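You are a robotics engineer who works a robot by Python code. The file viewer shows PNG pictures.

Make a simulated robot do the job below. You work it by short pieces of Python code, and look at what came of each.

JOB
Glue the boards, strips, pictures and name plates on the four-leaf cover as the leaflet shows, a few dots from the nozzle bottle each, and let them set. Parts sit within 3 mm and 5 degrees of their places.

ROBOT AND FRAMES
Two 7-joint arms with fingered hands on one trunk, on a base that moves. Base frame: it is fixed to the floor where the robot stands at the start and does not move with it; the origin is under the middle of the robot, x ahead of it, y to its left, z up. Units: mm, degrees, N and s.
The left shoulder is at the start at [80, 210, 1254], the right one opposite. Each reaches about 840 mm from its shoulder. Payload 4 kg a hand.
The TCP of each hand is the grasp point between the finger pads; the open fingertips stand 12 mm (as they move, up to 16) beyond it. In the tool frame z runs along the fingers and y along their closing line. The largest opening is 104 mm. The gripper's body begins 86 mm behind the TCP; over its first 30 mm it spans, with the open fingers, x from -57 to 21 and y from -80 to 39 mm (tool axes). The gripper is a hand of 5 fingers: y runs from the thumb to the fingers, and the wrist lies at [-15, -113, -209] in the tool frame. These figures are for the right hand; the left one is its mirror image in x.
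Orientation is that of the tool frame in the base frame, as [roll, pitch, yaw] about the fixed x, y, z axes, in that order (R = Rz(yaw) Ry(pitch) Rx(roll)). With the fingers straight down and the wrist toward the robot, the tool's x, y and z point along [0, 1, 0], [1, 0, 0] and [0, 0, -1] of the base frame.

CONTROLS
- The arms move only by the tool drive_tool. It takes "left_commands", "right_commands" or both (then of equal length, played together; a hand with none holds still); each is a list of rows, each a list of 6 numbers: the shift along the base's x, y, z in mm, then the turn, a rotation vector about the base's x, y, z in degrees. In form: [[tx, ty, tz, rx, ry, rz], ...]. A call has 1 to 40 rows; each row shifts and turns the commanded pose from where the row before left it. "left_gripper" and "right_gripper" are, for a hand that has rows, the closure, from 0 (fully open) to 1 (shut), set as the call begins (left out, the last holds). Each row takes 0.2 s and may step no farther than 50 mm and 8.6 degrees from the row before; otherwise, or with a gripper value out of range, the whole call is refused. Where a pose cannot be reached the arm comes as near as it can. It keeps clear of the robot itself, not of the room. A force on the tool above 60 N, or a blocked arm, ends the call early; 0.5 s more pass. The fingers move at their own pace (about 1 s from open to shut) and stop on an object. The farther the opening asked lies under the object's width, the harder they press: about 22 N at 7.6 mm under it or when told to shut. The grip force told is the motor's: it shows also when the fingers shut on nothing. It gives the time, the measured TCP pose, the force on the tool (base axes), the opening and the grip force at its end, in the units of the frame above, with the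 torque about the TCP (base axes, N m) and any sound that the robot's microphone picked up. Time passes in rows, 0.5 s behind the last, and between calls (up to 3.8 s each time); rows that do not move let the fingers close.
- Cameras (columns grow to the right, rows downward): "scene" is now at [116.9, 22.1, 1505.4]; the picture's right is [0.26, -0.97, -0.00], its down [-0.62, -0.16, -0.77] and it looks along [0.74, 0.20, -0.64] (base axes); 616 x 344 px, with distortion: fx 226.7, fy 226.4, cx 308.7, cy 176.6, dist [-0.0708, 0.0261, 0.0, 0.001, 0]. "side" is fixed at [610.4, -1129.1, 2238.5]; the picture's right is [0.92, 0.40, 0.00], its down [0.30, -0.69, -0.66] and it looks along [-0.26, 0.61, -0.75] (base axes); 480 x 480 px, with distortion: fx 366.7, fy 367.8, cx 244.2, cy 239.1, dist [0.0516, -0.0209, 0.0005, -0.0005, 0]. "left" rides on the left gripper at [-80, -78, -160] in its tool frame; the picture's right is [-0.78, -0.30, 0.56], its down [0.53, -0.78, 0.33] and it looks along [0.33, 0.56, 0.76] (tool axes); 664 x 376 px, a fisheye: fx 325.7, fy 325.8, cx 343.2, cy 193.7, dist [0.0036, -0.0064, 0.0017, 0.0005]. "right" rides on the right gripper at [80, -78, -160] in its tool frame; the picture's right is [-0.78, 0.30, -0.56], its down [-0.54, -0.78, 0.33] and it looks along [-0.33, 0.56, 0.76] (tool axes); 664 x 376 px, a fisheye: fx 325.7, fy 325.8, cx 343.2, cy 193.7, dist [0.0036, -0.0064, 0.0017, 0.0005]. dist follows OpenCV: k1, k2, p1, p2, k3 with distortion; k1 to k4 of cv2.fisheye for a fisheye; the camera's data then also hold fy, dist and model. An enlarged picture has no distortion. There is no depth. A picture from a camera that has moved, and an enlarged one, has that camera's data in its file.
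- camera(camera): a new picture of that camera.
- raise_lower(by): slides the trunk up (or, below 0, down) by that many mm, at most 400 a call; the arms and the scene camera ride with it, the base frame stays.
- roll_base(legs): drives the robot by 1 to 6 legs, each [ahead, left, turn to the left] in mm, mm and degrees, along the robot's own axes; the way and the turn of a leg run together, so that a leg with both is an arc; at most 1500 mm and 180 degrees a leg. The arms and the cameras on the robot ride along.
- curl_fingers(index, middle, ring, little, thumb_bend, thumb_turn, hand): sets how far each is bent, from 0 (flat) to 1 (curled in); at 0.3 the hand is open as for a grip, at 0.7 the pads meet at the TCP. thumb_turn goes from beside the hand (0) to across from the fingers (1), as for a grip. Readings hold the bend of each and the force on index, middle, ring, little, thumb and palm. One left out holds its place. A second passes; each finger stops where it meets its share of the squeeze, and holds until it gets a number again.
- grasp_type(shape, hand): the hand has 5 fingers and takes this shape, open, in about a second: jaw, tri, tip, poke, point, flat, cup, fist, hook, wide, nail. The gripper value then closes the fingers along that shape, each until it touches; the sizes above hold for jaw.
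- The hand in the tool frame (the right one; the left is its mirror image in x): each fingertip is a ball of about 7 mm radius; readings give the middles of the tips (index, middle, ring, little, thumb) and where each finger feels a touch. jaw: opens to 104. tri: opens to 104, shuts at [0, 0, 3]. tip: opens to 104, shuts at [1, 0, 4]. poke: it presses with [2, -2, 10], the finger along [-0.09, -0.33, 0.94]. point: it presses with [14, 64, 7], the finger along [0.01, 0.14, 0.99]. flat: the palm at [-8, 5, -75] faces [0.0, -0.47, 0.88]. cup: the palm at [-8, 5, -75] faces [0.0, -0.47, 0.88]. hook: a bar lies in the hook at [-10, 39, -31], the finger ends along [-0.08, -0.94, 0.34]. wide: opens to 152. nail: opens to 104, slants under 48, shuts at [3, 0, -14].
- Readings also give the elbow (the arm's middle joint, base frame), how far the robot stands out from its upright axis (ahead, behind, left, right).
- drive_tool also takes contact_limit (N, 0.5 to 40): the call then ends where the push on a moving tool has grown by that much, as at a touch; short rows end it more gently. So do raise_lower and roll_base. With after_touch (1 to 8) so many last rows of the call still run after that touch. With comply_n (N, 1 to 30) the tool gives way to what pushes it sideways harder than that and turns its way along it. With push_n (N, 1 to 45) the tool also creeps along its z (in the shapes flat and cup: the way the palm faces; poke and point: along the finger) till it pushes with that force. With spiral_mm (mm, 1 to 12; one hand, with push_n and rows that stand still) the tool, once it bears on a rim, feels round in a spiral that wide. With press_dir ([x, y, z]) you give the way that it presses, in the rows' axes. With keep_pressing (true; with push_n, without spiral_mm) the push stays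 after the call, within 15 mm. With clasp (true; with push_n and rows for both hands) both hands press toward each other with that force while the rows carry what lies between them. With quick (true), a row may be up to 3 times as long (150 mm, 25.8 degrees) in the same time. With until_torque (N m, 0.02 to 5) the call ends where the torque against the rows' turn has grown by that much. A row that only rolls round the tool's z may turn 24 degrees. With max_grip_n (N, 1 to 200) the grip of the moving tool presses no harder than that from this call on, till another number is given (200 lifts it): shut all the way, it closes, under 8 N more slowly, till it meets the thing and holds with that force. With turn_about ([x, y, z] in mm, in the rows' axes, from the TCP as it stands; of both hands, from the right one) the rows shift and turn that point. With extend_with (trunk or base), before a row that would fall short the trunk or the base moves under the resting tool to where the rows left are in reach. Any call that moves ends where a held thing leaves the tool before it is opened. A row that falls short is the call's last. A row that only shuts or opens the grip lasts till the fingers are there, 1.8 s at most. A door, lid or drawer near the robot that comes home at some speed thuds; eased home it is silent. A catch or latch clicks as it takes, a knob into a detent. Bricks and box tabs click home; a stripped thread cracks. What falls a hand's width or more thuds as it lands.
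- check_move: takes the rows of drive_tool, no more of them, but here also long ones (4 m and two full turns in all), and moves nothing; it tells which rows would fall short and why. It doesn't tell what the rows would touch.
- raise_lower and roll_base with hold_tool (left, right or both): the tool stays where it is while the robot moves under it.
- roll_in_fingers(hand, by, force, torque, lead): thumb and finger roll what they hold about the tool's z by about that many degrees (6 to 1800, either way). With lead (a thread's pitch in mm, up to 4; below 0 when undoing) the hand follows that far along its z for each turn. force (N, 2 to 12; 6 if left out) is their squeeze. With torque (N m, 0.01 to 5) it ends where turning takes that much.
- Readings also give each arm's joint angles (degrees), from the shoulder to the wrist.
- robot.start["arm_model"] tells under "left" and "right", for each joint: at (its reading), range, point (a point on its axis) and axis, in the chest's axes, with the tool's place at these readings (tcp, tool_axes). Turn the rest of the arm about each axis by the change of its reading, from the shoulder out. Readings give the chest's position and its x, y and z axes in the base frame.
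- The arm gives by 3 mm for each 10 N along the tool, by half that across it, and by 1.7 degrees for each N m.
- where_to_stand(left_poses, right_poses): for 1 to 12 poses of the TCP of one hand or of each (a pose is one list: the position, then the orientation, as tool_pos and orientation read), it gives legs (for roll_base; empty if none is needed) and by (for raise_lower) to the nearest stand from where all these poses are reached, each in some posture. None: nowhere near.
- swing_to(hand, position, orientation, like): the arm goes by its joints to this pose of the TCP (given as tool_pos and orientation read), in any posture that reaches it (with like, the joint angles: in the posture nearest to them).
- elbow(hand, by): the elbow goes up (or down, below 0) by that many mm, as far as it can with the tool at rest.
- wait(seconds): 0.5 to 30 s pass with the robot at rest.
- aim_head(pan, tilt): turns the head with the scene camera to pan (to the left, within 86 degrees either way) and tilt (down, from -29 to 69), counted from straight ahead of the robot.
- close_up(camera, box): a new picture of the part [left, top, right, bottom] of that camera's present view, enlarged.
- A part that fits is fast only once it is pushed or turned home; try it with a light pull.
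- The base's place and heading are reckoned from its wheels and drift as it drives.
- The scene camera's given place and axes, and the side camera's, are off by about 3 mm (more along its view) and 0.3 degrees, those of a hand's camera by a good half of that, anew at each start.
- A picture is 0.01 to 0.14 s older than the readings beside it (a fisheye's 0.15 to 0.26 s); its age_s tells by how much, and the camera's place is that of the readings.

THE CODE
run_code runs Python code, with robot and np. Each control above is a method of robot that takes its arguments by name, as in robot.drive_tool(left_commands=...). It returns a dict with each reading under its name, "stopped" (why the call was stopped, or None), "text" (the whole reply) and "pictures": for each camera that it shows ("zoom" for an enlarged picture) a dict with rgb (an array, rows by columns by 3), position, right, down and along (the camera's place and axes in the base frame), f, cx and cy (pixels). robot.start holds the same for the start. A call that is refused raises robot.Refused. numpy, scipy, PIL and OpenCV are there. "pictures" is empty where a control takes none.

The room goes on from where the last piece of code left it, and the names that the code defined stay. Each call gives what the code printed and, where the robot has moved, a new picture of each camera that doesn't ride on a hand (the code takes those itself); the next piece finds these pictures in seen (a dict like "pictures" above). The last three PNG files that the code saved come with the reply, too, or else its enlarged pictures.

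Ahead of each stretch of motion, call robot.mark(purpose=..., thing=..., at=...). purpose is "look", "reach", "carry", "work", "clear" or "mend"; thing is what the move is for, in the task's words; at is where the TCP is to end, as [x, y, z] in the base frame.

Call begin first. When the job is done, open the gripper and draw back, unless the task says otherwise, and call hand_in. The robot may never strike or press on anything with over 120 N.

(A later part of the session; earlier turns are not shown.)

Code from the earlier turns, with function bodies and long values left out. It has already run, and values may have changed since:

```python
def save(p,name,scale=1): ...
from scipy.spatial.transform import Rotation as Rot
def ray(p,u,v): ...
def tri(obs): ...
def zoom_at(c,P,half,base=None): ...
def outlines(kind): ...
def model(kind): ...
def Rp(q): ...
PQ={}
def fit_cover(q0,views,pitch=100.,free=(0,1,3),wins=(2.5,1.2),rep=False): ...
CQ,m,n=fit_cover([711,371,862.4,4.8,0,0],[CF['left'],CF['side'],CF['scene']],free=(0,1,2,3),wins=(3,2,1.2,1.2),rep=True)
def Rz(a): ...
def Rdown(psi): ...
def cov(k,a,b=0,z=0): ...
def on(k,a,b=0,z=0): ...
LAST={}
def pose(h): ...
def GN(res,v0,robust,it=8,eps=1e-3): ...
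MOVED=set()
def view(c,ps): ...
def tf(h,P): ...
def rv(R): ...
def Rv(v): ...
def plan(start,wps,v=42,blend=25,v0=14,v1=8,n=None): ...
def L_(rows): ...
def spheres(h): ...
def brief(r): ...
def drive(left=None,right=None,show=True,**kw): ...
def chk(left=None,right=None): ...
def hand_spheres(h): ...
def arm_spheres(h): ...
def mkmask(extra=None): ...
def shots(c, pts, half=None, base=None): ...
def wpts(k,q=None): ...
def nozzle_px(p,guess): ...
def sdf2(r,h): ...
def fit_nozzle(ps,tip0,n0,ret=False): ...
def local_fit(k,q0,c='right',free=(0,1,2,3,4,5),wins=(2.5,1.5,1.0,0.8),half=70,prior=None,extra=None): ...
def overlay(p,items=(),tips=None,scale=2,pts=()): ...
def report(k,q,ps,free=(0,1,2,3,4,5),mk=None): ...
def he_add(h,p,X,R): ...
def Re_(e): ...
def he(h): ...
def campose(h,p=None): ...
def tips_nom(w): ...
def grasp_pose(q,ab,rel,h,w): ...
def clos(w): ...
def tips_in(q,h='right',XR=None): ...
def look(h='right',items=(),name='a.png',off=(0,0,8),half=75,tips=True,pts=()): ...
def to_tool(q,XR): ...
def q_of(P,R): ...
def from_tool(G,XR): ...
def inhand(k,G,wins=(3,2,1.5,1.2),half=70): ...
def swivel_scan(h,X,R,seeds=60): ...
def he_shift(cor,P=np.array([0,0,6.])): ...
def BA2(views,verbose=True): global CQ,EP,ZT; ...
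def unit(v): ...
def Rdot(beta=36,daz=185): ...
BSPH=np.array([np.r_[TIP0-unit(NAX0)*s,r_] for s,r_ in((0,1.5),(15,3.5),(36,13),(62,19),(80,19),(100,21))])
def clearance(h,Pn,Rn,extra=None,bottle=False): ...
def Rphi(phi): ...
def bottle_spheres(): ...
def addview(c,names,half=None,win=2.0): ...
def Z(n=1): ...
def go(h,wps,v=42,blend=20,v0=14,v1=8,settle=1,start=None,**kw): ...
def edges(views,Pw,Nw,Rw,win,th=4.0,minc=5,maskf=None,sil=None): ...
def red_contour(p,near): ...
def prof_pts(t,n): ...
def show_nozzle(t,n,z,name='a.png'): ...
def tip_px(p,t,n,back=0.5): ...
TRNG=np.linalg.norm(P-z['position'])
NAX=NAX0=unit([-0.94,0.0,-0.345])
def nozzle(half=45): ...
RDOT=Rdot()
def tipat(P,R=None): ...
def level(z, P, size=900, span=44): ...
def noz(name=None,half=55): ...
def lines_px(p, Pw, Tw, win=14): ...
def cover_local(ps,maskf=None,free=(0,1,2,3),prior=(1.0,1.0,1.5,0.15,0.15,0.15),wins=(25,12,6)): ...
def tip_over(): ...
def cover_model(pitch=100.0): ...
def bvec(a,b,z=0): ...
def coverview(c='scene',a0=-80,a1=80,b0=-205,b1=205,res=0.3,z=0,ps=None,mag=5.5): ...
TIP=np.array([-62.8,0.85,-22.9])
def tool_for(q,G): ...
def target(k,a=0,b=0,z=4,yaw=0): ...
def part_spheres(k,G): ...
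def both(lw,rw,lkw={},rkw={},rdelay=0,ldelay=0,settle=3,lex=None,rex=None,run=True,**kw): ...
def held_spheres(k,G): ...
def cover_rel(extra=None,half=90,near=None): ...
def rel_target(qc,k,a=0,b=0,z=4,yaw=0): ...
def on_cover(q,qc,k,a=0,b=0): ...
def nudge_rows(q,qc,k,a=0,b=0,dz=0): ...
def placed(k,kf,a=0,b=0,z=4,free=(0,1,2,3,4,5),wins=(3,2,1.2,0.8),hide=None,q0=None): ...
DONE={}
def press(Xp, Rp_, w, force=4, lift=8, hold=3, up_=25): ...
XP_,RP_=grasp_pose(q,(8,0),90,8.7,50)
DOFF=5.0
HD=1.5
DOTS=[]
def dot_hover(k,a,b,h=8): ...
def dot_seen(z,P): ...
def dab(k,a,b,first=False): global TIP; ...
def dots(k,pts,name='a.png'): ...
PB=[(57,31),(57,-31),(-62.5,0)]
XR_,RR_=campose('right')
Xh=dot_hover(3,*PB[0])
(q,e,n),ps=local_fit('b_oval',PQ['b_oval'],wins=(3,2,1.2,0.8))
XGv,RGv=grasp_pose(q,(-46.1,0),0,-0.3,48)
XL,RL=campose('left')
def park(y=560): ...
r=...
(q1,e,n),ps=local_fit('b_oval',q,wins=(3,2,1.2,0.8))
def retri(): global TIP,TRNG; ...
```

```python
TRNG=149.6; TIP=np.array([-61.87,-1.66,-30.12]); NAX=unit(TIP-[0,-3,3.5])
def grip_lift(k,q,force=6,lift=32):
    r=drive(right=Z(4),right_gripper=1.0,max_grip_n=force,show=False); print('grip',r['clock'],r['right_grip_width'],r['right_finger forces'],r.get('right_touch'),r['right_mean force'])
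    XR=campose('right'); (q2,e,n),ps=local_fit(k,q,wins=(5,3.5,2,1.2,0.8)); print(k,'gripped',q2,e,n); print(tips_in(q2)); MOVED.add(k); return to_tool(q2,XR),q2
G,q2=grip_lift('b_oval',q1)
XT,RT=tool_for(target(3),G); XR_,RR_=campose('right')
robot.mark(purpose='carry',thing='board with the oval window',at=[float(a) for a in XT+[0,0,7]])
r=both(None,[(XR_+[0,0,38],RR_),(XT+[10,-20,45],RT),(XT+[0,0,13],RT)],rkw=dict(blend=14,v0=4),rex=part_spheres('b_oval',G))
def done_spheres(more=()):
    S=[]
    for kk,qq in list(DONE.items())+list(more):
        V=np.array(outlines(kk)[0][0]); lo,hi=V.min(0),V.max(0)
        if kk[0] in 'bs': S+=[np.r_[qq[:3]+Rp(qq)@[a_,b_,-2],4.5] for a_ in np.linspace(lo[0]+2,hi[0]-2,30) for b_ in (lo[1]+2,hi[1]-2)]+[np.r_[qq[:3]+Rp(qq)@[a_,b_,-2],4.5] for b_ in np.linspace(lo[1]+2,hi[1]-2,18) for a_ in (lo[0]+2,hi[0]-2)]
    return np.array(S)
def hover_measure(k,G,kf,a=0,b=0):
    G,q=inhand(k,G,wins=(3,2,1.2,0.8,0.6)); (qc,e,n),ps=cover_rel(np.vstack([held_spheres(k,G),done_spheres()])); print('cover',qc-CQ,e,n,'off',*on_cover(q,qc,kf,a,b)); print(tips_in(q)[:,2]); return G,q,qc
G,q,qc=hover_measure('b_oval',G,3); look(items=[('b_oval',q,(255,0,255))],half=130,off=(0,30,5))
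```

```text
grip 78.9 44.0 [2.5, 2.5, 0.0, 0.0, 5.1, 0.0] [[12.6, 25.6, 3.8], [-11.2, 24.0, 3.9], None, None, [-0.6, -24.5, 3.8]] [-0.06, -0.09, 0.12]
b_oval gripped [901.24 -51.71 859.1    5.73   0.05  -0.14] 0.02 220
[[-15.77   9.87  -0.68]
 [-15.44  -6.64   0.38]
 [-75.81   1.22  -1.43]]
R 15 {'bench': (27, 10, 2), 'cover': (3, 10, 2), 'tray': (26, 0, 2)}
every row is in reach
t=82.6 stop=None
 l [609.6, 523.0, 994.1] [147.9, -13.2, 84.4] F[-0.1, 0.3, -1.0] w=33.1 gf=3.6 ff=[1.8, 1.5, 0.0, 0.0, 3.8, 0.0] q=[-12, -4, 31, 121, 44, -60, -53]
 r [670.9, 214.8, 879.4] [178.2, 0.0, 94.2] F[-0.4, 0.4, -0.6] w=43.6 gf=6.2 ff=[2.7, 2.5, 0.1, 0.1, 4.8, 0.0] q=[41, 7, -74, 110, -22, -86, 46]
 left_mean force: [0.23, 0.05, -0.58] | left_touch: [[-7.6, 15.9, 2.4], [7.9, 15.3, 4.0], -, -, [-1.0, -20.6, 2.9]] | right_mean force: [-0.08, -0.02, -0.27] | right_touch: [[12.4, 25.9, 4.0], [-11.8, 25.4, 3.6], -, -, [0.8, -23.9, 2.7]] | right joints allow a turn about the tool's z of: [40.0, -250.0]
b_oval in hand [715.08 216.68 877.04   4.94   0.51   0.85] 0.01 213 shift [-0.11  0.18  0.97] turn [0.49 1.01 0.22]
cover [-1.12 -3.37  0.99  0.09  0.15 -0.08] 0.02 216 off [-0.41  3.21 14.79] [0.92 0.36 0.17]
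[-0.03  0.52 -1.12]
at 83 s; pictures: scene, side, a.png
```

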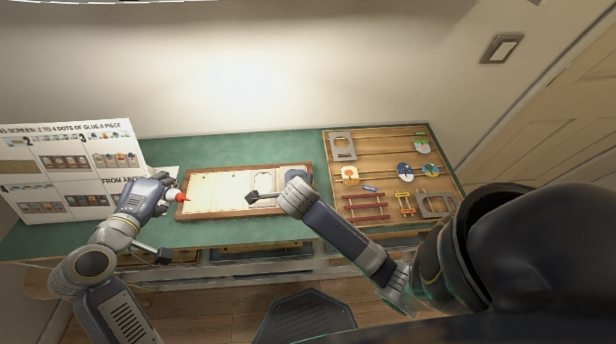

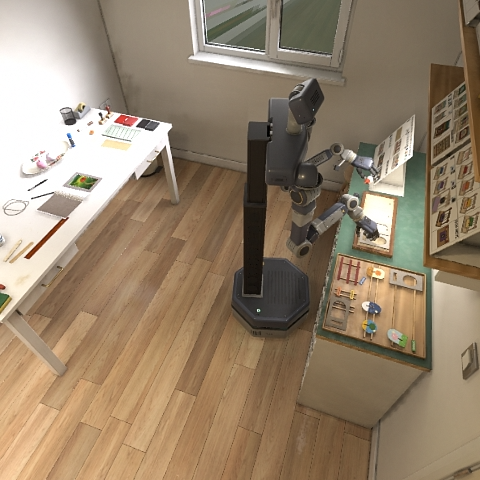

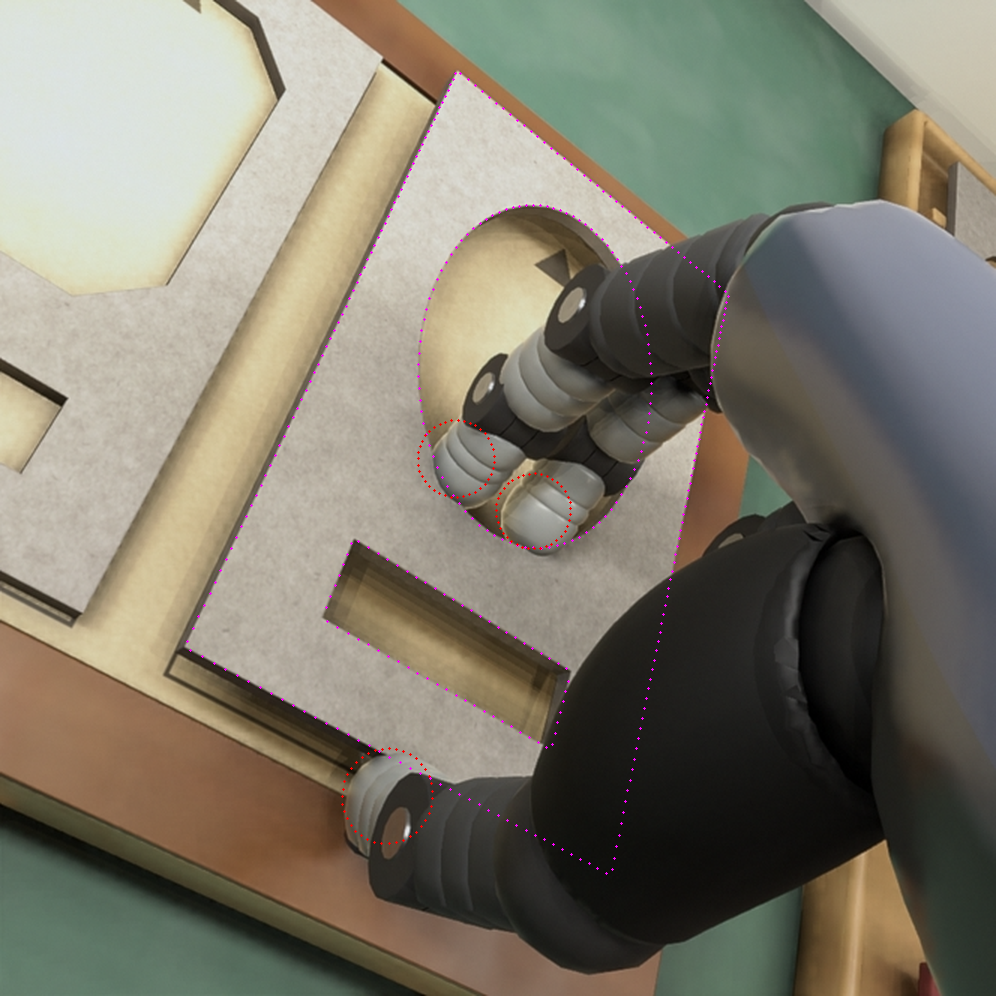

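```python
REL={'b_oct':(np.array([0.96,-50+0.33,4.0]),0.25)}
def relq(qc,k): return q_of(qc[:3]+Rp(qc)@REL[k][0],Rp(qc)@Rz(REL[k][1]))
def ref_fit(ps,extra=None,more=(),prior=(2.5,2.5,2,0.3,0.15,0.15),q0=None,use=None):
    # pose of the cover in this view, from its printed lines and from the boards glued on it
    for k in REL: DONE[k]=relq(CQ,k)
    P,N,I=cover_model(); Tn=np.cross([0,0,1],N); q=(CQ if q0 is None else q0).copy(); pos=ps[0]['position']; pxmm=ps[0]['f']/np.linalg.norm(pos-q[:3])
    mk_b=mkmask(extra); S=done_spheres(more); mk_l=mkmask(S if extra is None else np.vstack([extra,S]))
    for w in (4,2.5,1.2,0.7):
        R=Rp(q); Pw=P@R.T+q[:3]; kp=np.where(mk_l(ps[0],Pw))[0]; o=[x for p in ps for x in lines_px(p,Pw[kp],Tn[kp]@R.T,max(5,min(20,w*4)))]
        Ls=[P[kp[a]] for a,b in o]; ns=[b for a,b in o]; nl=len(Ls)
        for k in REL:
            if k[0]!='b' or (use is not None and k not in use): continue
            Pm,Nm,_=model(k); qk=relq(q,k); Rk=Rp(qk)
            for i,dz,_,Xo,Tw,_,_ in edges([ps],Pm@Rk.T+qk[:3],Nm@Rk.T,Rk,w,maskf=mk_b):
                Ls.append(REL[k][0]+Rz(REL[k][1])@Pm[i]); ns.append(unit(np.cross(Xo-pos,Tw)))
        Ls=np.array(Ls); ns=np.array(ns); sg=max(0.12,w/5)
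        def res(v): return np.r_[((Ls@Rp(v).T+v[:3]-pos)*ns).sum(1)/sg,(v-CQ)/prior]
        q,r,sd=GN(res,q,np.r_[np.ones(len(Ls),bool),np.zeros(6,bool)])
    return q,round(float(np.median(abs(r[:-6]))*sg),3),(nl,len(Ls)-nl)
def cover_rel(extra=None,more=(),half=85,rad=170):
    X,R=campose('right'); W=np.vstack([wpts('cover')[::3]]+[wpts(k,relq(CQ,k))[::5] for k in REL if k[0]=='b']); W=W[np.linalg.norm(W[:,:2]-X[:2]-R[:2,0]*30,axis=1)<rad]; ps=view('right',shots('right',W,half))
    return ref_fit(ps,extra,more),ps
(qc,e,n),ps=cover_rel(held_spheres('b_oval',G)); print('cover',qc-CQ,e,n,'off',*on_cover(q,qc,3))
ps=view('scene',shots('scene',wpts('cover')[::3])); print('scene',ref_fit(ps,np.vstack([held_spheres('b_oval',G),bottle_spheres()]))[0]-CQ,LAST['chest position'],campose('right')[0]-pose('right')[0])
ps=view('side',shots('side',wpts('cover')[::3])); print('side',fit_cover(CQ,[ps])[0]-CQ)
```

```text
cover [-1.05 -3.23  0.77  0.05  0.1  -0.03] 0.045 (281, 364) off [-0.39  3.08 15.12] [0.88 0.41 0.21]
scene [ 0.47  0.16 -0.87  0.01  0.02  0.12] [232.3, 165.6, 1253.2] [-1.16 -1.09  1.08]
side [0.12 0.1  0.   0.05 0.   0.  ]
at 83 s; pictures: 752_zoom.png, 753_zoom.png, 757_zoom.png
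```

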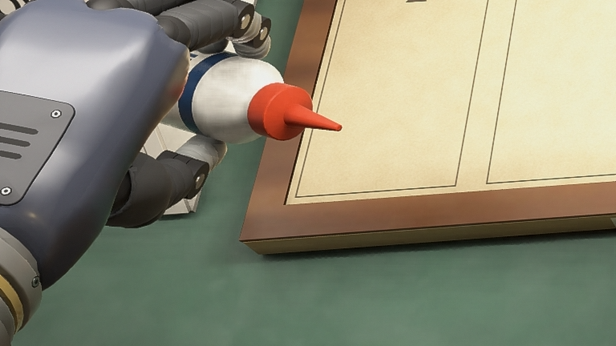

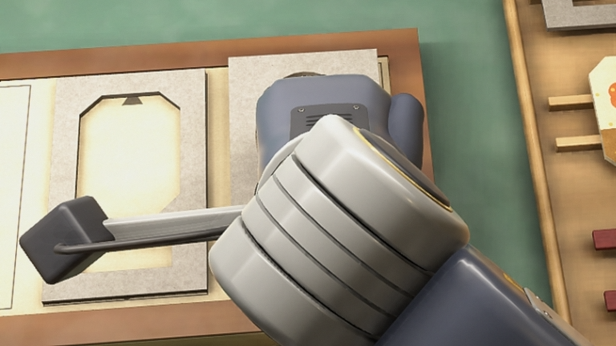

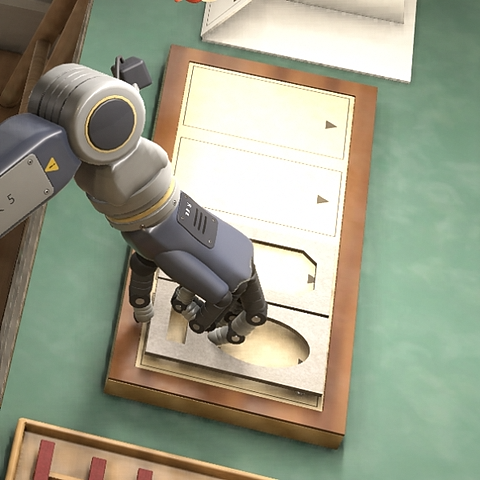

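```python
def tilt(qt,pitch=0,roll=0): return q_of(qt[:3],Rp(qt)@Rv([roll,pitch,0]))
XT,RT=tool_for(tilt(rel_target(qc,3,z=9.2),pitch=2),G)
r=go('right',[(XT,RT)],v=4,v1=2,settle=3,contact_limit=2)
G,q,qc=hover_measure('b_oval',G,3)
```

```text
t=84.0 stop=None
 l [609.6, 523.0, 994.1] [147.9, -13.2, 84.4] F[0.0, 0.4, -1.0] w=33.1 gf=3.7 ff=[1.8, 1.5, 0.0, 0.1, 3.8, 0.0] q=[-12, -4, 31, 121, 44, -60, -53]
 r [671.0, 210.5, 875.5] [179.6, 0.9, 93.8] F[-0.9, -0.3, 0.3] w=43.6 gf=5.8 ff=[2.7, 2.6, 0.1, 0.0, 4.8, 0.0] q=[40, 9, -73, 109, -21, -88, 48]
 left_mean force: [-0.08, 0.15, -0.65] | left_touch: [[-7.6, 16.4, 3.2], [7.5, 14.9, 3.6], -, -, [-0.6, -21.2, 3.3]] | right_mean force: [-0.23, -0.03, 0.26] | right_touch: [[12.2, 25.0, 4.5], [-12.8, 24.5, 4.0], -, -, [-0.2, -24.1, 2.9]] | right joints allow a turn about the tool's z of: [40.0, -250.0]
b_oval in hand [717.21 213.29 870.28   4.76   1.84  -0.49] 0.01 220 shift [ 0.21 -0.05 -0.15] turn [-0.01 -0.3  -0.41]
cover [-0.15 -1.85 -0.27  0.   -0.08 -0.1 ] 0.028 (206, 167) off [ 0.62 -1.78  9.22] [-0.39  1.92  0.09]
[-0.12  0.95 -1.53]
at 84 s; pictures: scene, side, 772_zoom.png, 773_zoom.png, 774_zoom.png
```

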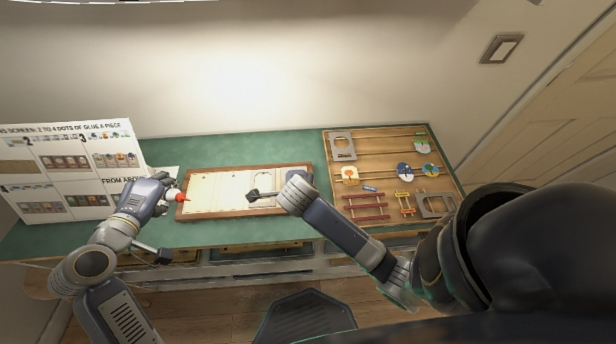

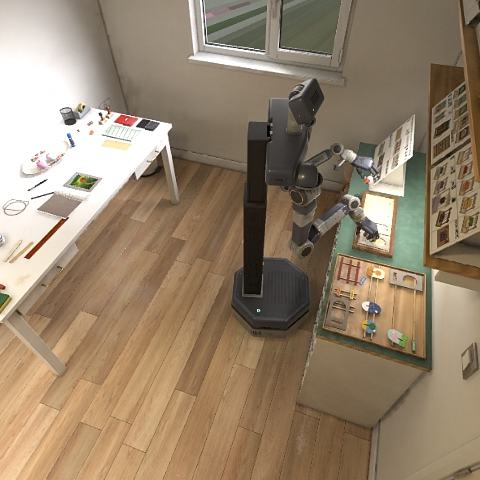

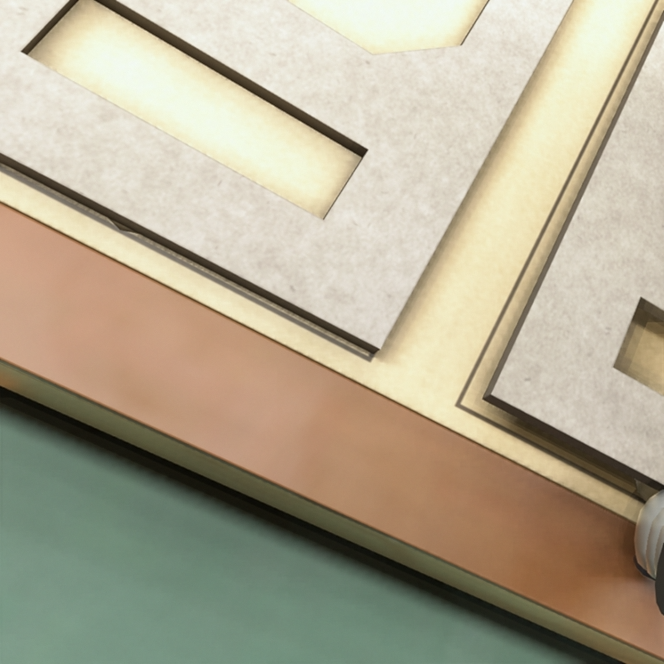

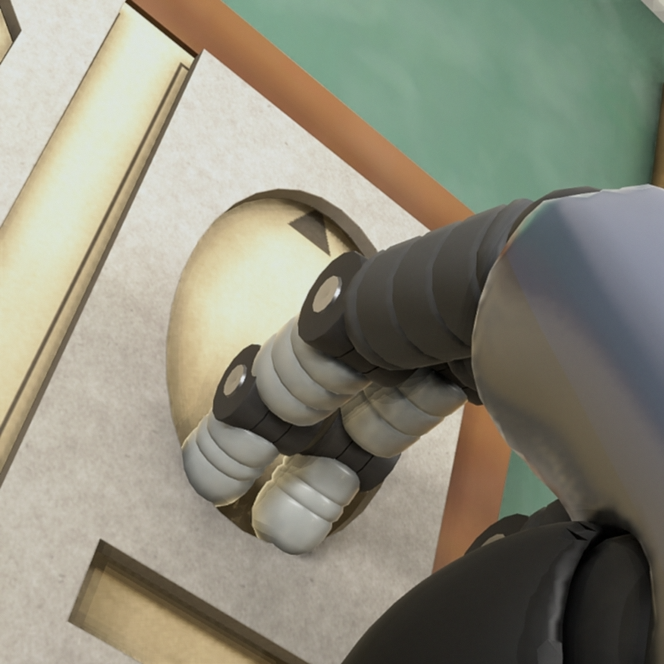

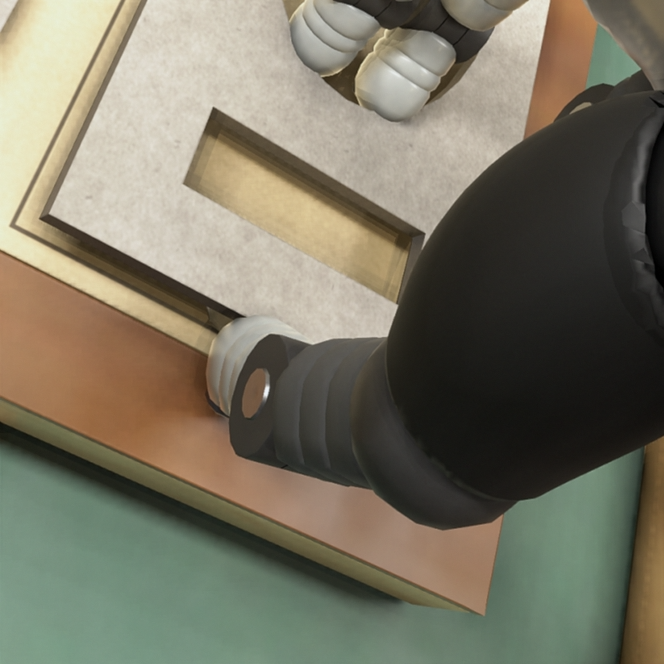

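```python
d,_=on_cover(q,qc,3); print(LAST['right_tool_pos'],campose('right')[0])
r=drive(right=np.vstack([np.r_[bvec(-d[0]/2,-d[1]/2),0,0,0],np.r_[bvec(-d[0]/2,-d[1]/2),0,0,0],Z(3)]),show=False); print(r['clock'],r['right_tool_pos'],r['right_orientation'],r['right_joint angles'],campose('right')[0],r['right_mean force'])
G,q,qc=hover_measure('b_oval',G,3); look(items=[('b_oval',q,(255,0,255))],half=130,off=(0,30,5))
```

```text
[671.0, 210.5, 875.5] [672.   210.63 874.6 ]
85.1 [669.2, 213.7, 875.8] [179.6, 0.9, 93.8] [38.8, 9.3, -73.4, 109.1, -20.4, -88.1, 48.4] [670.39 213.17 875.47] [-0.3, 0.07, -0.53]
b_oval in hand [715.56 215.86 871.1    4.74   1.99  -0.44] 0.02 218 shift [ 0.03 -0.03 -0.05] turn [ 0.04 -0.    0.03]
cover [-0.03 -1.78 -0.24  0.01  0.02 -0.02] 0.024 (177, 131) off [-0.96  0.88 10.22] [-0.42  1.96  0.06]
[-0.18  0.89 -1.62]
at 85 s; pictures: scene, side, a.png
```

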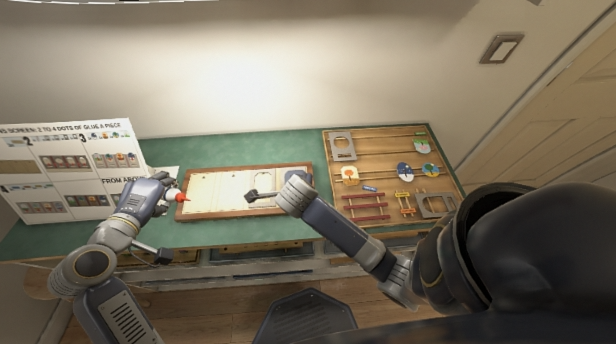

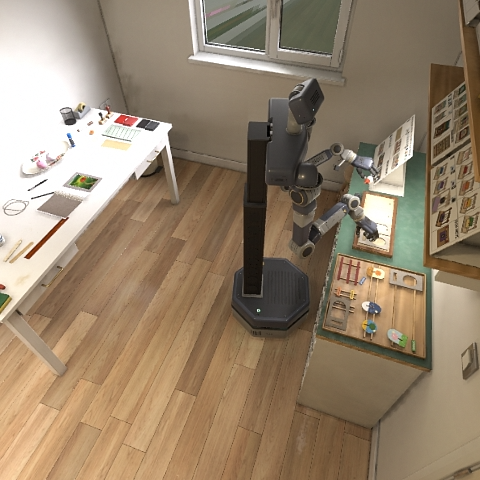

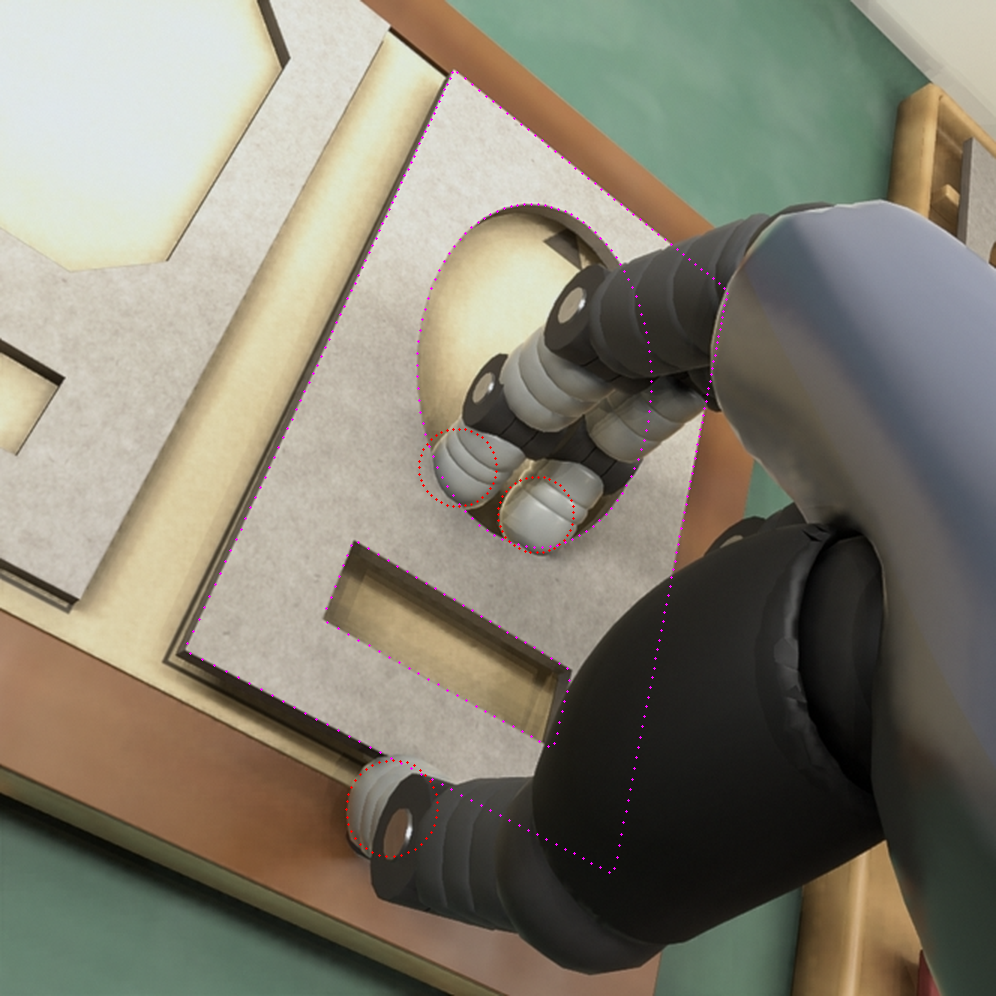

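```python
def placed(k,kf,a=0,b=0,z=4,free=(0,1,2,3,4,5),wins=(3,2,1.2,0.8),q0=None):
    (qc,e,n),ps=cover_rel(more=[(k,target(kf,a,b,z))] if k not in REL else []); (q,e2,n2),ps=local_fit(k,rel_target(qc,kf,a,b,z) if q0 is None else q0,free=free,wins=wins)
    print('cover',qc-CQ,e,n,'|',k,e2,n2,'off',*on_cover(q,qc,kf,a,b)); return q,qc
def record(k,q,qc,z=4.0):
    P=(q[:3]-qc[:3])@Rp(qc); P[2]=z; REL[k]=(P,rv(Rp(qc).T@Rp(q))[2]); DONE[k]=relq(CQ,k)
r=drive(right=Z(4),right_gripper=clos(56),show=False); print(r['clock'],r['right_grip_width'],r['right_mean force'])
q,qc=placed('b_oval',3); retri(); look(items=[('b_oval',q,(255,0,255))],half=130,off=(0,30,5))
```

```text
86.9 55.0 [0.04, -0.09, -0.02]
cover [-0.18 -1.75 -0.18 -0.03 -0.01 -0.07] 0.039 (178, 336) | b_oval 0.03 251 off [-0.53  0.79  4.11] [-0.03  0.02  0.37]
retri [-61.99  -0.49 -27.36] 152.5561305343998 [0.0, 0.0] was [-61.87  -1.66 -30.12] 149.6
at 87 s; pictures: scene, side, a.png
```

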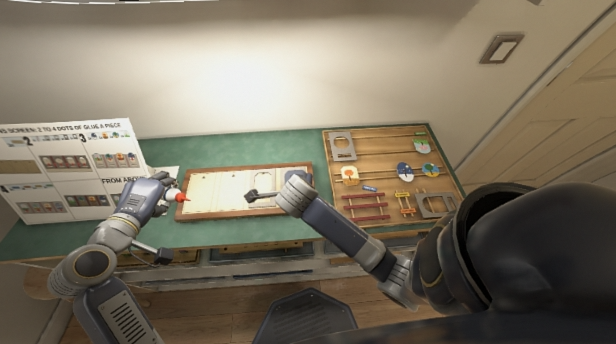

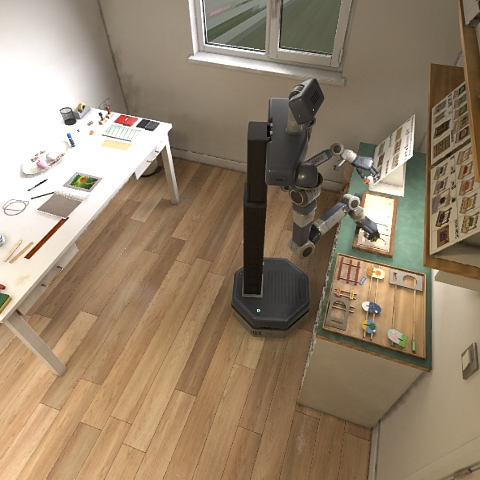

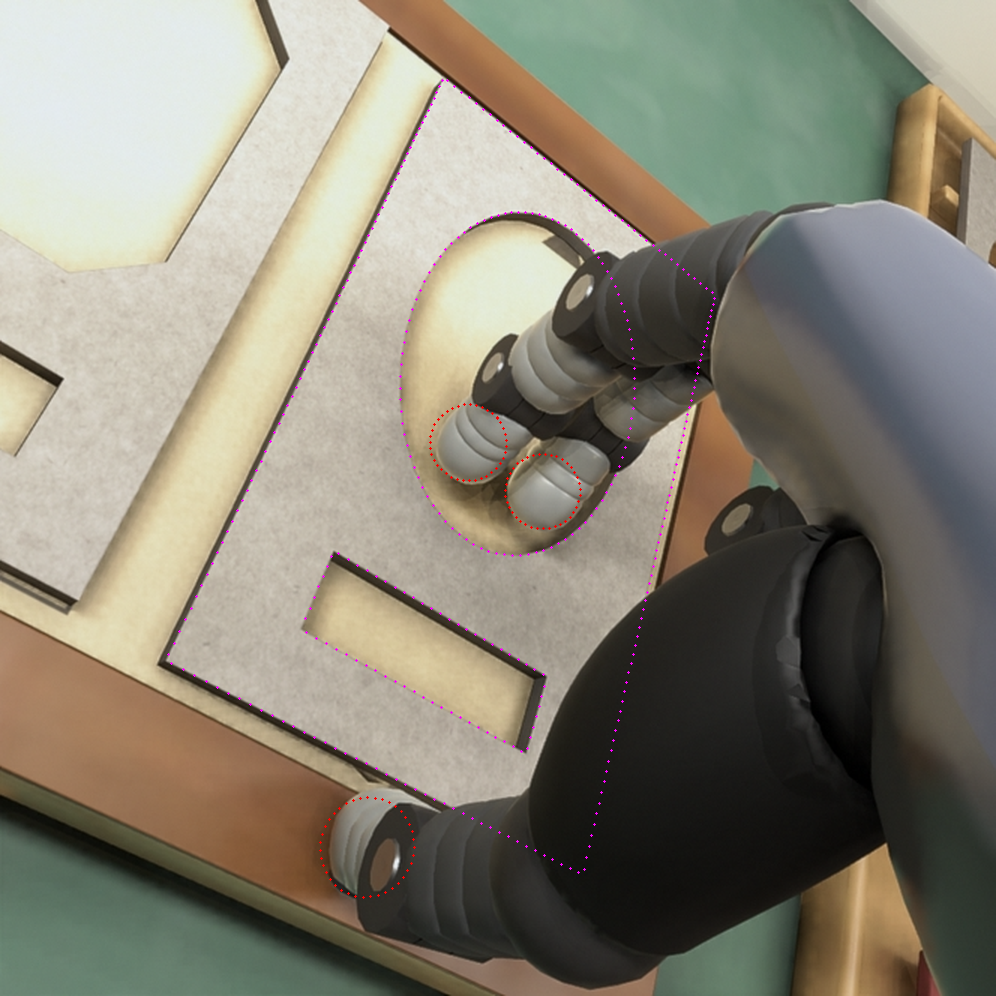

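```python
def press(Xp,Rp_,w,force=4,hold=3,up_=25,clear=4.0,down=5):
    X,R=campose('right'); top=max(Xp[2]+clear,X[2]+2); d=Xp[:2]-X[:2]; rr=rv(Rp_@R.T)
    if np.linalg.norm(d)>12 or np.linalg.norm(rr)>10:
        r=drive(right=np.array([[0,0,(top-X[2])*.55,0,0,0],[0,0,(top-X[2])*.45+2,0,0,0]]),show=False)
        r=go('right',[(Xp+[0,0,3.5],Rp_)],v=30,v1=5,settle=1,right_gripper=clos(w),max_grip_n=10,show=False); pre=Z(0); kw={}
    else:
        r=drive(right=np.array([[0,0,(top-X[2])*.55,0,0,0],[0,0,(top-X[2])*.45,0,0,0]]),show=False)
        X,R=campose('right'); pre=np.tile(np.r_[Xp+[0,0,3.5]-X,rr]/3,(3,1)); kw=dict(right_gripper=clos(w),max_grip_n=10)
    rows=np.vstack([pre,np.tile([0,0,-1.6,0,0,0],(down,1)),Z(hold),[[0,0,5,0,0,0],[0,0,up_-5,0,0,0]]])
    r=drive(right=rows,contact_limit=force,after_touch=hold+2,show=False,**kw); print('press',r['clock'],r['stopped'],[l for l in r['text'].split('\n') if 'touch in' in l],r['right_tool_pos'],r['right_grip_width']); return r
XP_,RP_=grasp_pose(q,(15.3,0),0,8.7,77)
robot.mark(purpose='work',thing='board with the oval window, pressed onto its glue',at=[float(a) for a in XP_])
r=press(XP_,RP_,77)
q,qc=placed('b_oval',3); record('b_oval',q,qc); save(coverview('scene'),'a.png')
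XGa,RGa=grasp_pose(PQ['b_arch'],(4,-35),90,-0.3,14)
rr,rP,rR=plan(campose('right'),[(campose('right')[0]+[0,-60,45],Rdown(-10)),([700,-60,960],Rdown(-85)),(XGa+[0,10,65],RGa),(XGa+[0,0,22],RGa)],blend=25)
print(len(rr),clearance('right',rP,rR),chk(right=rr).split('\nright finger')[0])
```

```text
press 92.1 None ['a touch in row 6; it went on from row 7'] [731.5, 218.0, 901.3] 77.1
cover [ 0.76 -2.24  1.44 -0.1   0.   -0.15] 0.09 (257, 302) | b_oval 0.07 251 off [-0.31  0.61  4.24] [-2.89 -0.68  0.49]
27 {'bench': (27, 27, 2), 'cover': (24, 0, 1), 'tray': (10, 27, 2)} every row is in reach
at 92 s; pictures: scene, side, a.png
```

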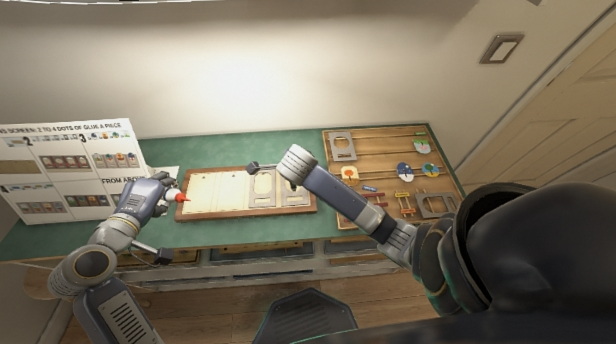

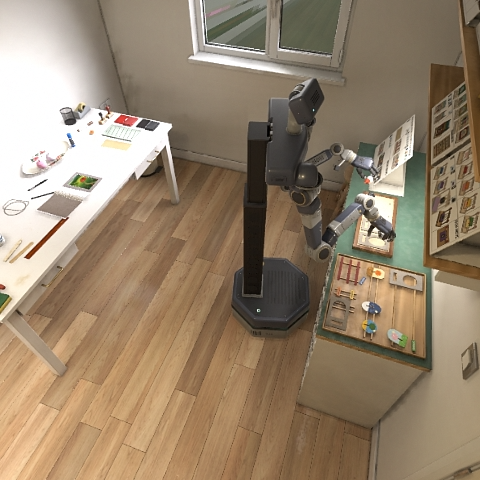

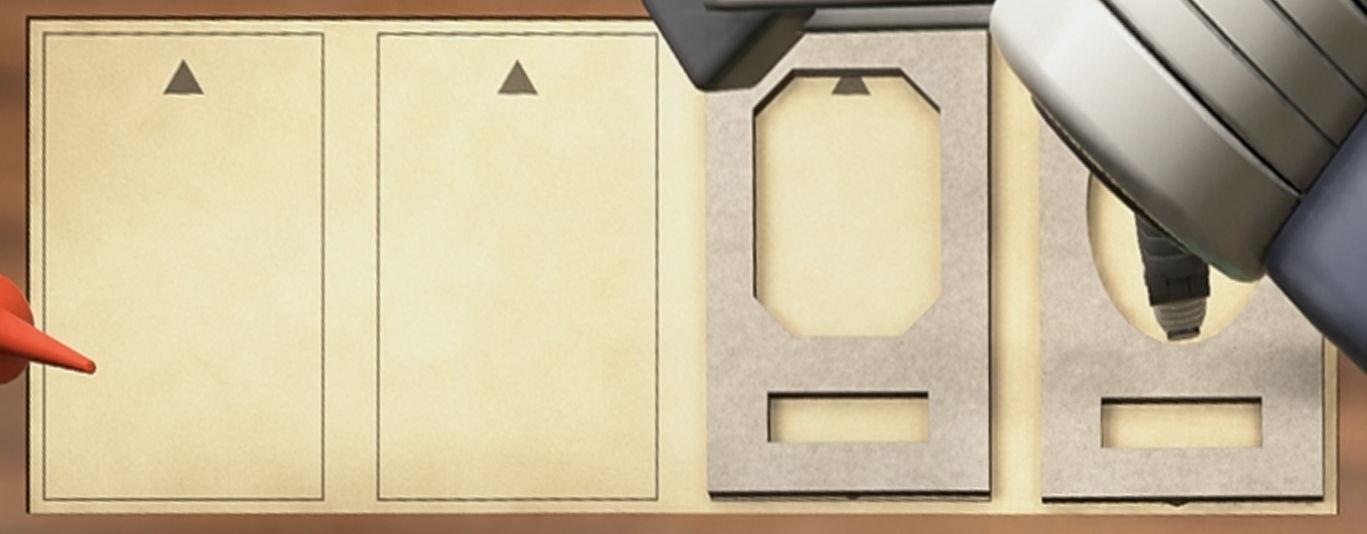

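```python
REL['b_oval']=(np.array([-0.53,-150+0.79,4.0]),0.37); DONE['b_oval']=relq(CQ,'b_oval')
def longrows(start,wps):
    rows=[];X,R=start
    for P,R2 in wps: rows.append(np.r_[P-X,rv(R2@R.T)]); X,R=np.array(P,float),R2
    return np.array(rows)
Ga=to_tool(PQ['b_arch'],(XGa,RGa)); XT,RT=tool_for(target(0),Ga); print(XT)
w1=[(campose('right')[0]+[0,-60,45],Rdown(-10)),([700,-60,960],Rdown(-85)),(XGa+[0,10,65],RGa),(XGa,RGa)]
w2=[(XGa+[0,0,55],RGa),([720,-80,960],Rdown(-85)),([740,180,960],Rdown(5)),(XT+[0,-25,50],RT),(XT,RT)]
print(chk(right=longrows(campose('right'),[(np.array(a,float),b) for a,b in w1+w2])).split('\nright finger')[0])
rr,rP,rR=plan((XGa,RGa),w2,blend=20); print(len(rr),clearance('right',rP[2:-2],rR[2:-2],part_spheres('b_arch',Ga)))
```

```text
[698.87 481.47 868.28]
every row is in reach
40 {'cover': (21, 36, 2)}
at 92 s; pictures: scene, side
```

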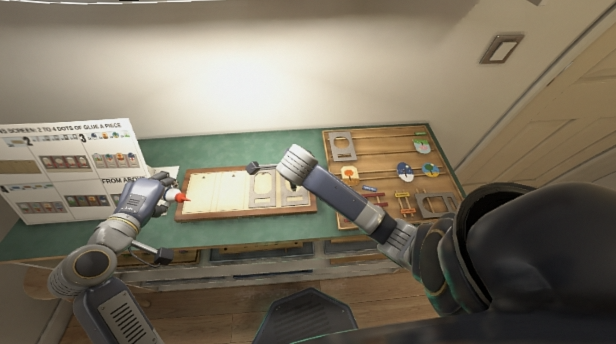

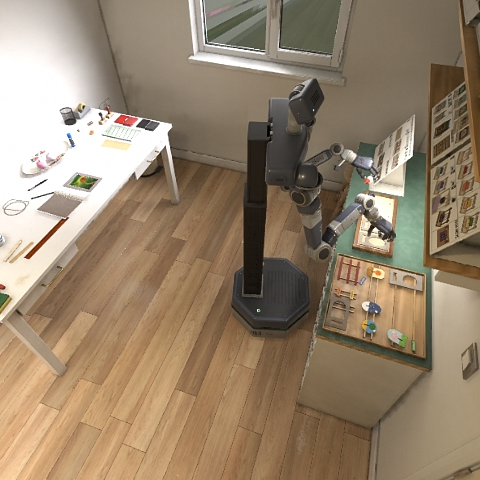

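```python
TRNG=152.5; TIP=nozzle()[0]; NAX=unit(TIP-[0,-3,3.5]); print(TIP); DOFF=2.5; HD=2.6
def plan_tip(wps,**kw):
    X,R=campose('left'); kw.setdefault('v',36); _,P,Rn=plan((X+R@TIP,R),wps,**kw); Xn=P-Rn@TIP; rr=Rot.from_matrix(Rn)
    return np.c_[np.diff(Xn,axis=0),np.degrees((rr[1:]*rr[:-1].inv()).as_rotvec())],Xn,Rn
def bsph(): return np.array([np.r_[TIP-unit(NAX)*s,r_] for s,r_ in((0,1.5),(15,3.5),(36,13),(62,19),(80,19),(100,21))])
def both(lw,rw,lkw={},rkw={},rdelay=0,ldelay=0,settle=3,rex=None,lmin=1.5,rmin=-12,**kw):
    # lw: way points of the nozzle's tip
    lr=rr=None; ok=True
    if lw:
        lr,lP,lR=plan_tip(lw,**lkw); lr=np.vstack([Z(ldelay),lr,Z(settle)]); c=clearance('left',lP[3:],lR[3:],bsph()); print('L',len(lr),c); ok&=all(v[0]>=(lmin if k=='cover' else 8) for k,v in c.items())
    if rw:
        rr,rP,rR=plan(campose('right'),rw,**rkw); rr=np.vstack([Z(rdelay),rr,Z(settle)]); c=clearance('right',rP[2:],rR[2:],rex); print('R',len(rr),c); ok&=all(v[0]>=(rmin if k in('tray','cover') else 5) for k,v in c.items())
    c=chk(lr,rr)
    if not(ok and c.startswith('every')): raise RuntimeError('not run: '+c.split('\nleft finger')[0].split('\nright finger')[0])
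    return drive(lr,rr,**kw)
def to_dot(k,a,b):
    P=cov(k,a+DOFF,b,0); X,R=campose('left'); T0=X+R@TIP; return [(np.r_[(T0[:2]*.3+P[:2]*.7),P[2]+55],Rphi(-25)),(P+[0,0,30],RDOT),(P+[0,0,9],RDOT)]
def to_park(y,x=595):
    X,R=campose('left'); return [(X+R@TIP+[0,0,45],None),(np.array([x,y,1000.]),Rphi(-85))]
def dab(k,a,b,first=False,hov=8):
    global TIP
    if not first:
        X,R=campose('left'); T0=X+R@TIP; Ph=cov(k,a+DOFF,b,hov); zt=CQ[2]+hov+5
        rows,_,_=plan_tip([(np.r_[T0[:2],zt],None),(np.r_[Ph[:2],zt],RDOT),(Ph,RDOT)],blend=3,v=42,v0=8,v1=5); drive(left=np.vstack([rows,Z(2)]),show=False)
    t,z=nozzle(55)
    if np.linalg.norm(t-TIP)>3: raise RuntimeError('nozzle moved %s'%t)
    TIP=t; X,R=campose('left'); P=X+R@TIP; pre,_=dot_seen(z,P)
    d=cov(k,a+DOFF,b,HD)-P; rows=np.vstack([np.r_[d[0],d[1],d[2]*.65,0,0,0],np.r_[0,0,d[2]*.35,0,0,0],Z(3)])
    for i in range(5):
        r=drive(left=rows,show=False); X,R=campose('left'); P=X+R@TIP; z=view('left',zoom_at('left',P,55))[0]; sc,im=dot_seen(z,P); L=(P-cov(k,0,0))@Rz(CQ[3])
        ok=sc>max(200,min(pre+25,238)); print('dot',k,a,b,'tip',L,'score %.0f (before %.0f)'%(sc,pre),ok,'t=%.1f'%r['clock'],r['left_mean force'],'TIP',TIP)
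        if ok or L[2]<-0.5: break
        rows=np.vstack([np.r_[0,0,-1.0,0,0,0],Z(3)])
    DOTS.append((k,a,b,r['clock'],ok)); return im[150:450,150:750]
XGa,RGa=grasp_pose(PQ['b_arch'],(9,-35),90,-1.0,14)
robot.mark(purpose='reach',thing='arch board (right hand); glue dots for it (left hand)',at=[float(a) for a in XGa+[0,0,24]])
r=both(to_dot(0,*PB[0]),[(campose('right')[0]+[0,-60,45],Rdown(-10)),([700,-60,960],Rdown(-85)),(XGa+[0,10,65],RGa),(XGa+[0,0,24],RGa)],lkw=dict(blend=12),rkw=dict(blend=25),ldelay=8,right_gripper=clos(24),max_grip_n=4)
print(r['right_elbow'])
robot.mark(purpose='work',thing='glue dots for the arch board',at=[float(a) for a in dot_hover(0,*PB[2],HD)])
dots(0,PB)
(q,e,n),ps=local_fit('b_arch',PQ['b_arch'],wins=(4,3,2,1.2,0.8)); print(q,e,n,PQ['b_arch']); print(tips_in(q)); look(items=[('b_arch',q,(255,0,255))],name='b.png',half=110,off=(0,20,20),pts=[on('b_arch',a,0,-4) for a in (20,25,30,35)])
```

```text
[-61.7   -0.67 -27.35]
L 26 {'bench': (27, 12, 19), 'cover': (3, 12, 19), 'leaflet': (14, 3, 24)}
R 30 {'bench': (29, 25, 2), 'tray': (12, 25, 2)}
t=99.0 stop=None
 l [793.5, 555.6, 924.7] [-120.2, -68.0, -25.1] F[0.0, 0.5, -1.9] w=33.5 gf=4.2 ff=[2.2, 1.7, 0.0, 0.0, 3.6, 0.1] q=[-12, 17, 17, 80, 38, -37, -145]
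 r [685.8, -227.2, 883.0] [176.5, 5.1, -84.4] F[0.1, 0.8, -0.5] w=23.4 gf=0.1 ff=[0.0, 0.1, 0.0, 0.0, 0.0, 0.0] q=[16, 66, 87, 57, -101, -104, 117]
 left_mean force: [0.01, -0.09, -0.64] | left_touch: [[-8.1, 16.5, 3.1], [8.0, 15.0, 4.4], -, -, [0.1, -21.5, 3.7]] | right_mean force: [-0.15, -0.03, -0.25] | left joints allow a turn about the tool's z of: [160.0, -30.0] | right joints allow a turn about the tool's z of: [60.0, -270.0]
[649.7, 31.1, 1131.3]
dot 0 57 31 tip [59.21 31.77  0.86] score 124 (before 150) False t=100.0 [0.13, -0.03, -0.85] TIP [-61.46  -0.15 -27.7 ]
dot 0 57 31 tip [60.59 30.89  1.23] score 136 (before 150) False t=100.9 [0.18, 0.36, -0.78] TIP [-61.46  -0.15 -27.7 ]
dot 0 57 31 tip [60.31 30.98 -0.08] score 89 (before 150) False t=101.8 [0.0, 0.19, -0.77] TIP [-61.46  -0.15 -27.7 ]
dot 0 57 31 tip [60.21 30.99  0.03] score 71 (before 150) False t=102.7 [-0.12, 0.05, -0.54] TIP [-61.46  -0.15 -27.7 ]
dot 0 57 31 tip [58.27 29.67 -3.07] score 62 (before 150) False t=103.6 [0.09, -0.12, -0.09] TIP [-61.46  -0.15 -27.7 ]
dot 0 57 -31 tip [ 58.59 -31.26   3.74] score 40 (before 143) False t=106.5 [0.07, -0.04, -0.57] TIP [-60.37   0.6  -28.3 ]
dot 0 57 -31 tip [ 57.88 -31.83   2.84] score 182 (before 143) False t=107.4 [0.16, 0.52, -1.13] TIP [-60.37   0.6  -28.3 ]
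dot 0 57 -31 tip [ 59.16 -30.72   0.59] score 146 (before 143) False t=108.3 [-0.37, -0.17, -0.59] TIP [-60.37   0.6  -28.3 ]
dot 0 57 -31 tip [ 60.86 -30.81   0.22] score 135 (before 143) False t=109.2 [0.06, -0.18, -0.56] TIP [-60.37   0.6  -28.3 ]
dot 0 57 -31 tip [ 59.07 -31.76  -1.3 ] score 125 (before 143) False t=110.1 [0.0, -0.01, -0.81] TIP [-60.37   0.6  -28.3 ]
dot 0 -62.5 0 tip [-59.06  -1.97   2.59] score 40 (before 64) False t=113.0 [0.05, 0.07, -0.7] TIP [-60.05   0.81 -28.48]
dot 0 -62.5 0 tip [-58.99  -2.11   1.22] score 191 (before 64) False t=113.9 [-0.25, -0.25, -1.0] TIP [-60.05   0.81 -28.48]
dot 0 -62.5 0 tip [-60.44  -2.65  -0.18] score 203 (before 64) True t=114.8 [0.64, -0.05, -0.65] TIP [-60.05   0.81 -28.48]
[ 652.94 -241.39  857.14   95.37   -4.96    0.16] 0.01 280 [ 652.33 -241.1   856.39   95.39   -5.     -0.01]
[[  3.98 -13.44  24.75]
 [ 20.88 -13.06  24.13]
 [ 12.3  -51.86  22.68]]
at 115 s; pictures: scene, side, a.png, b.png
```

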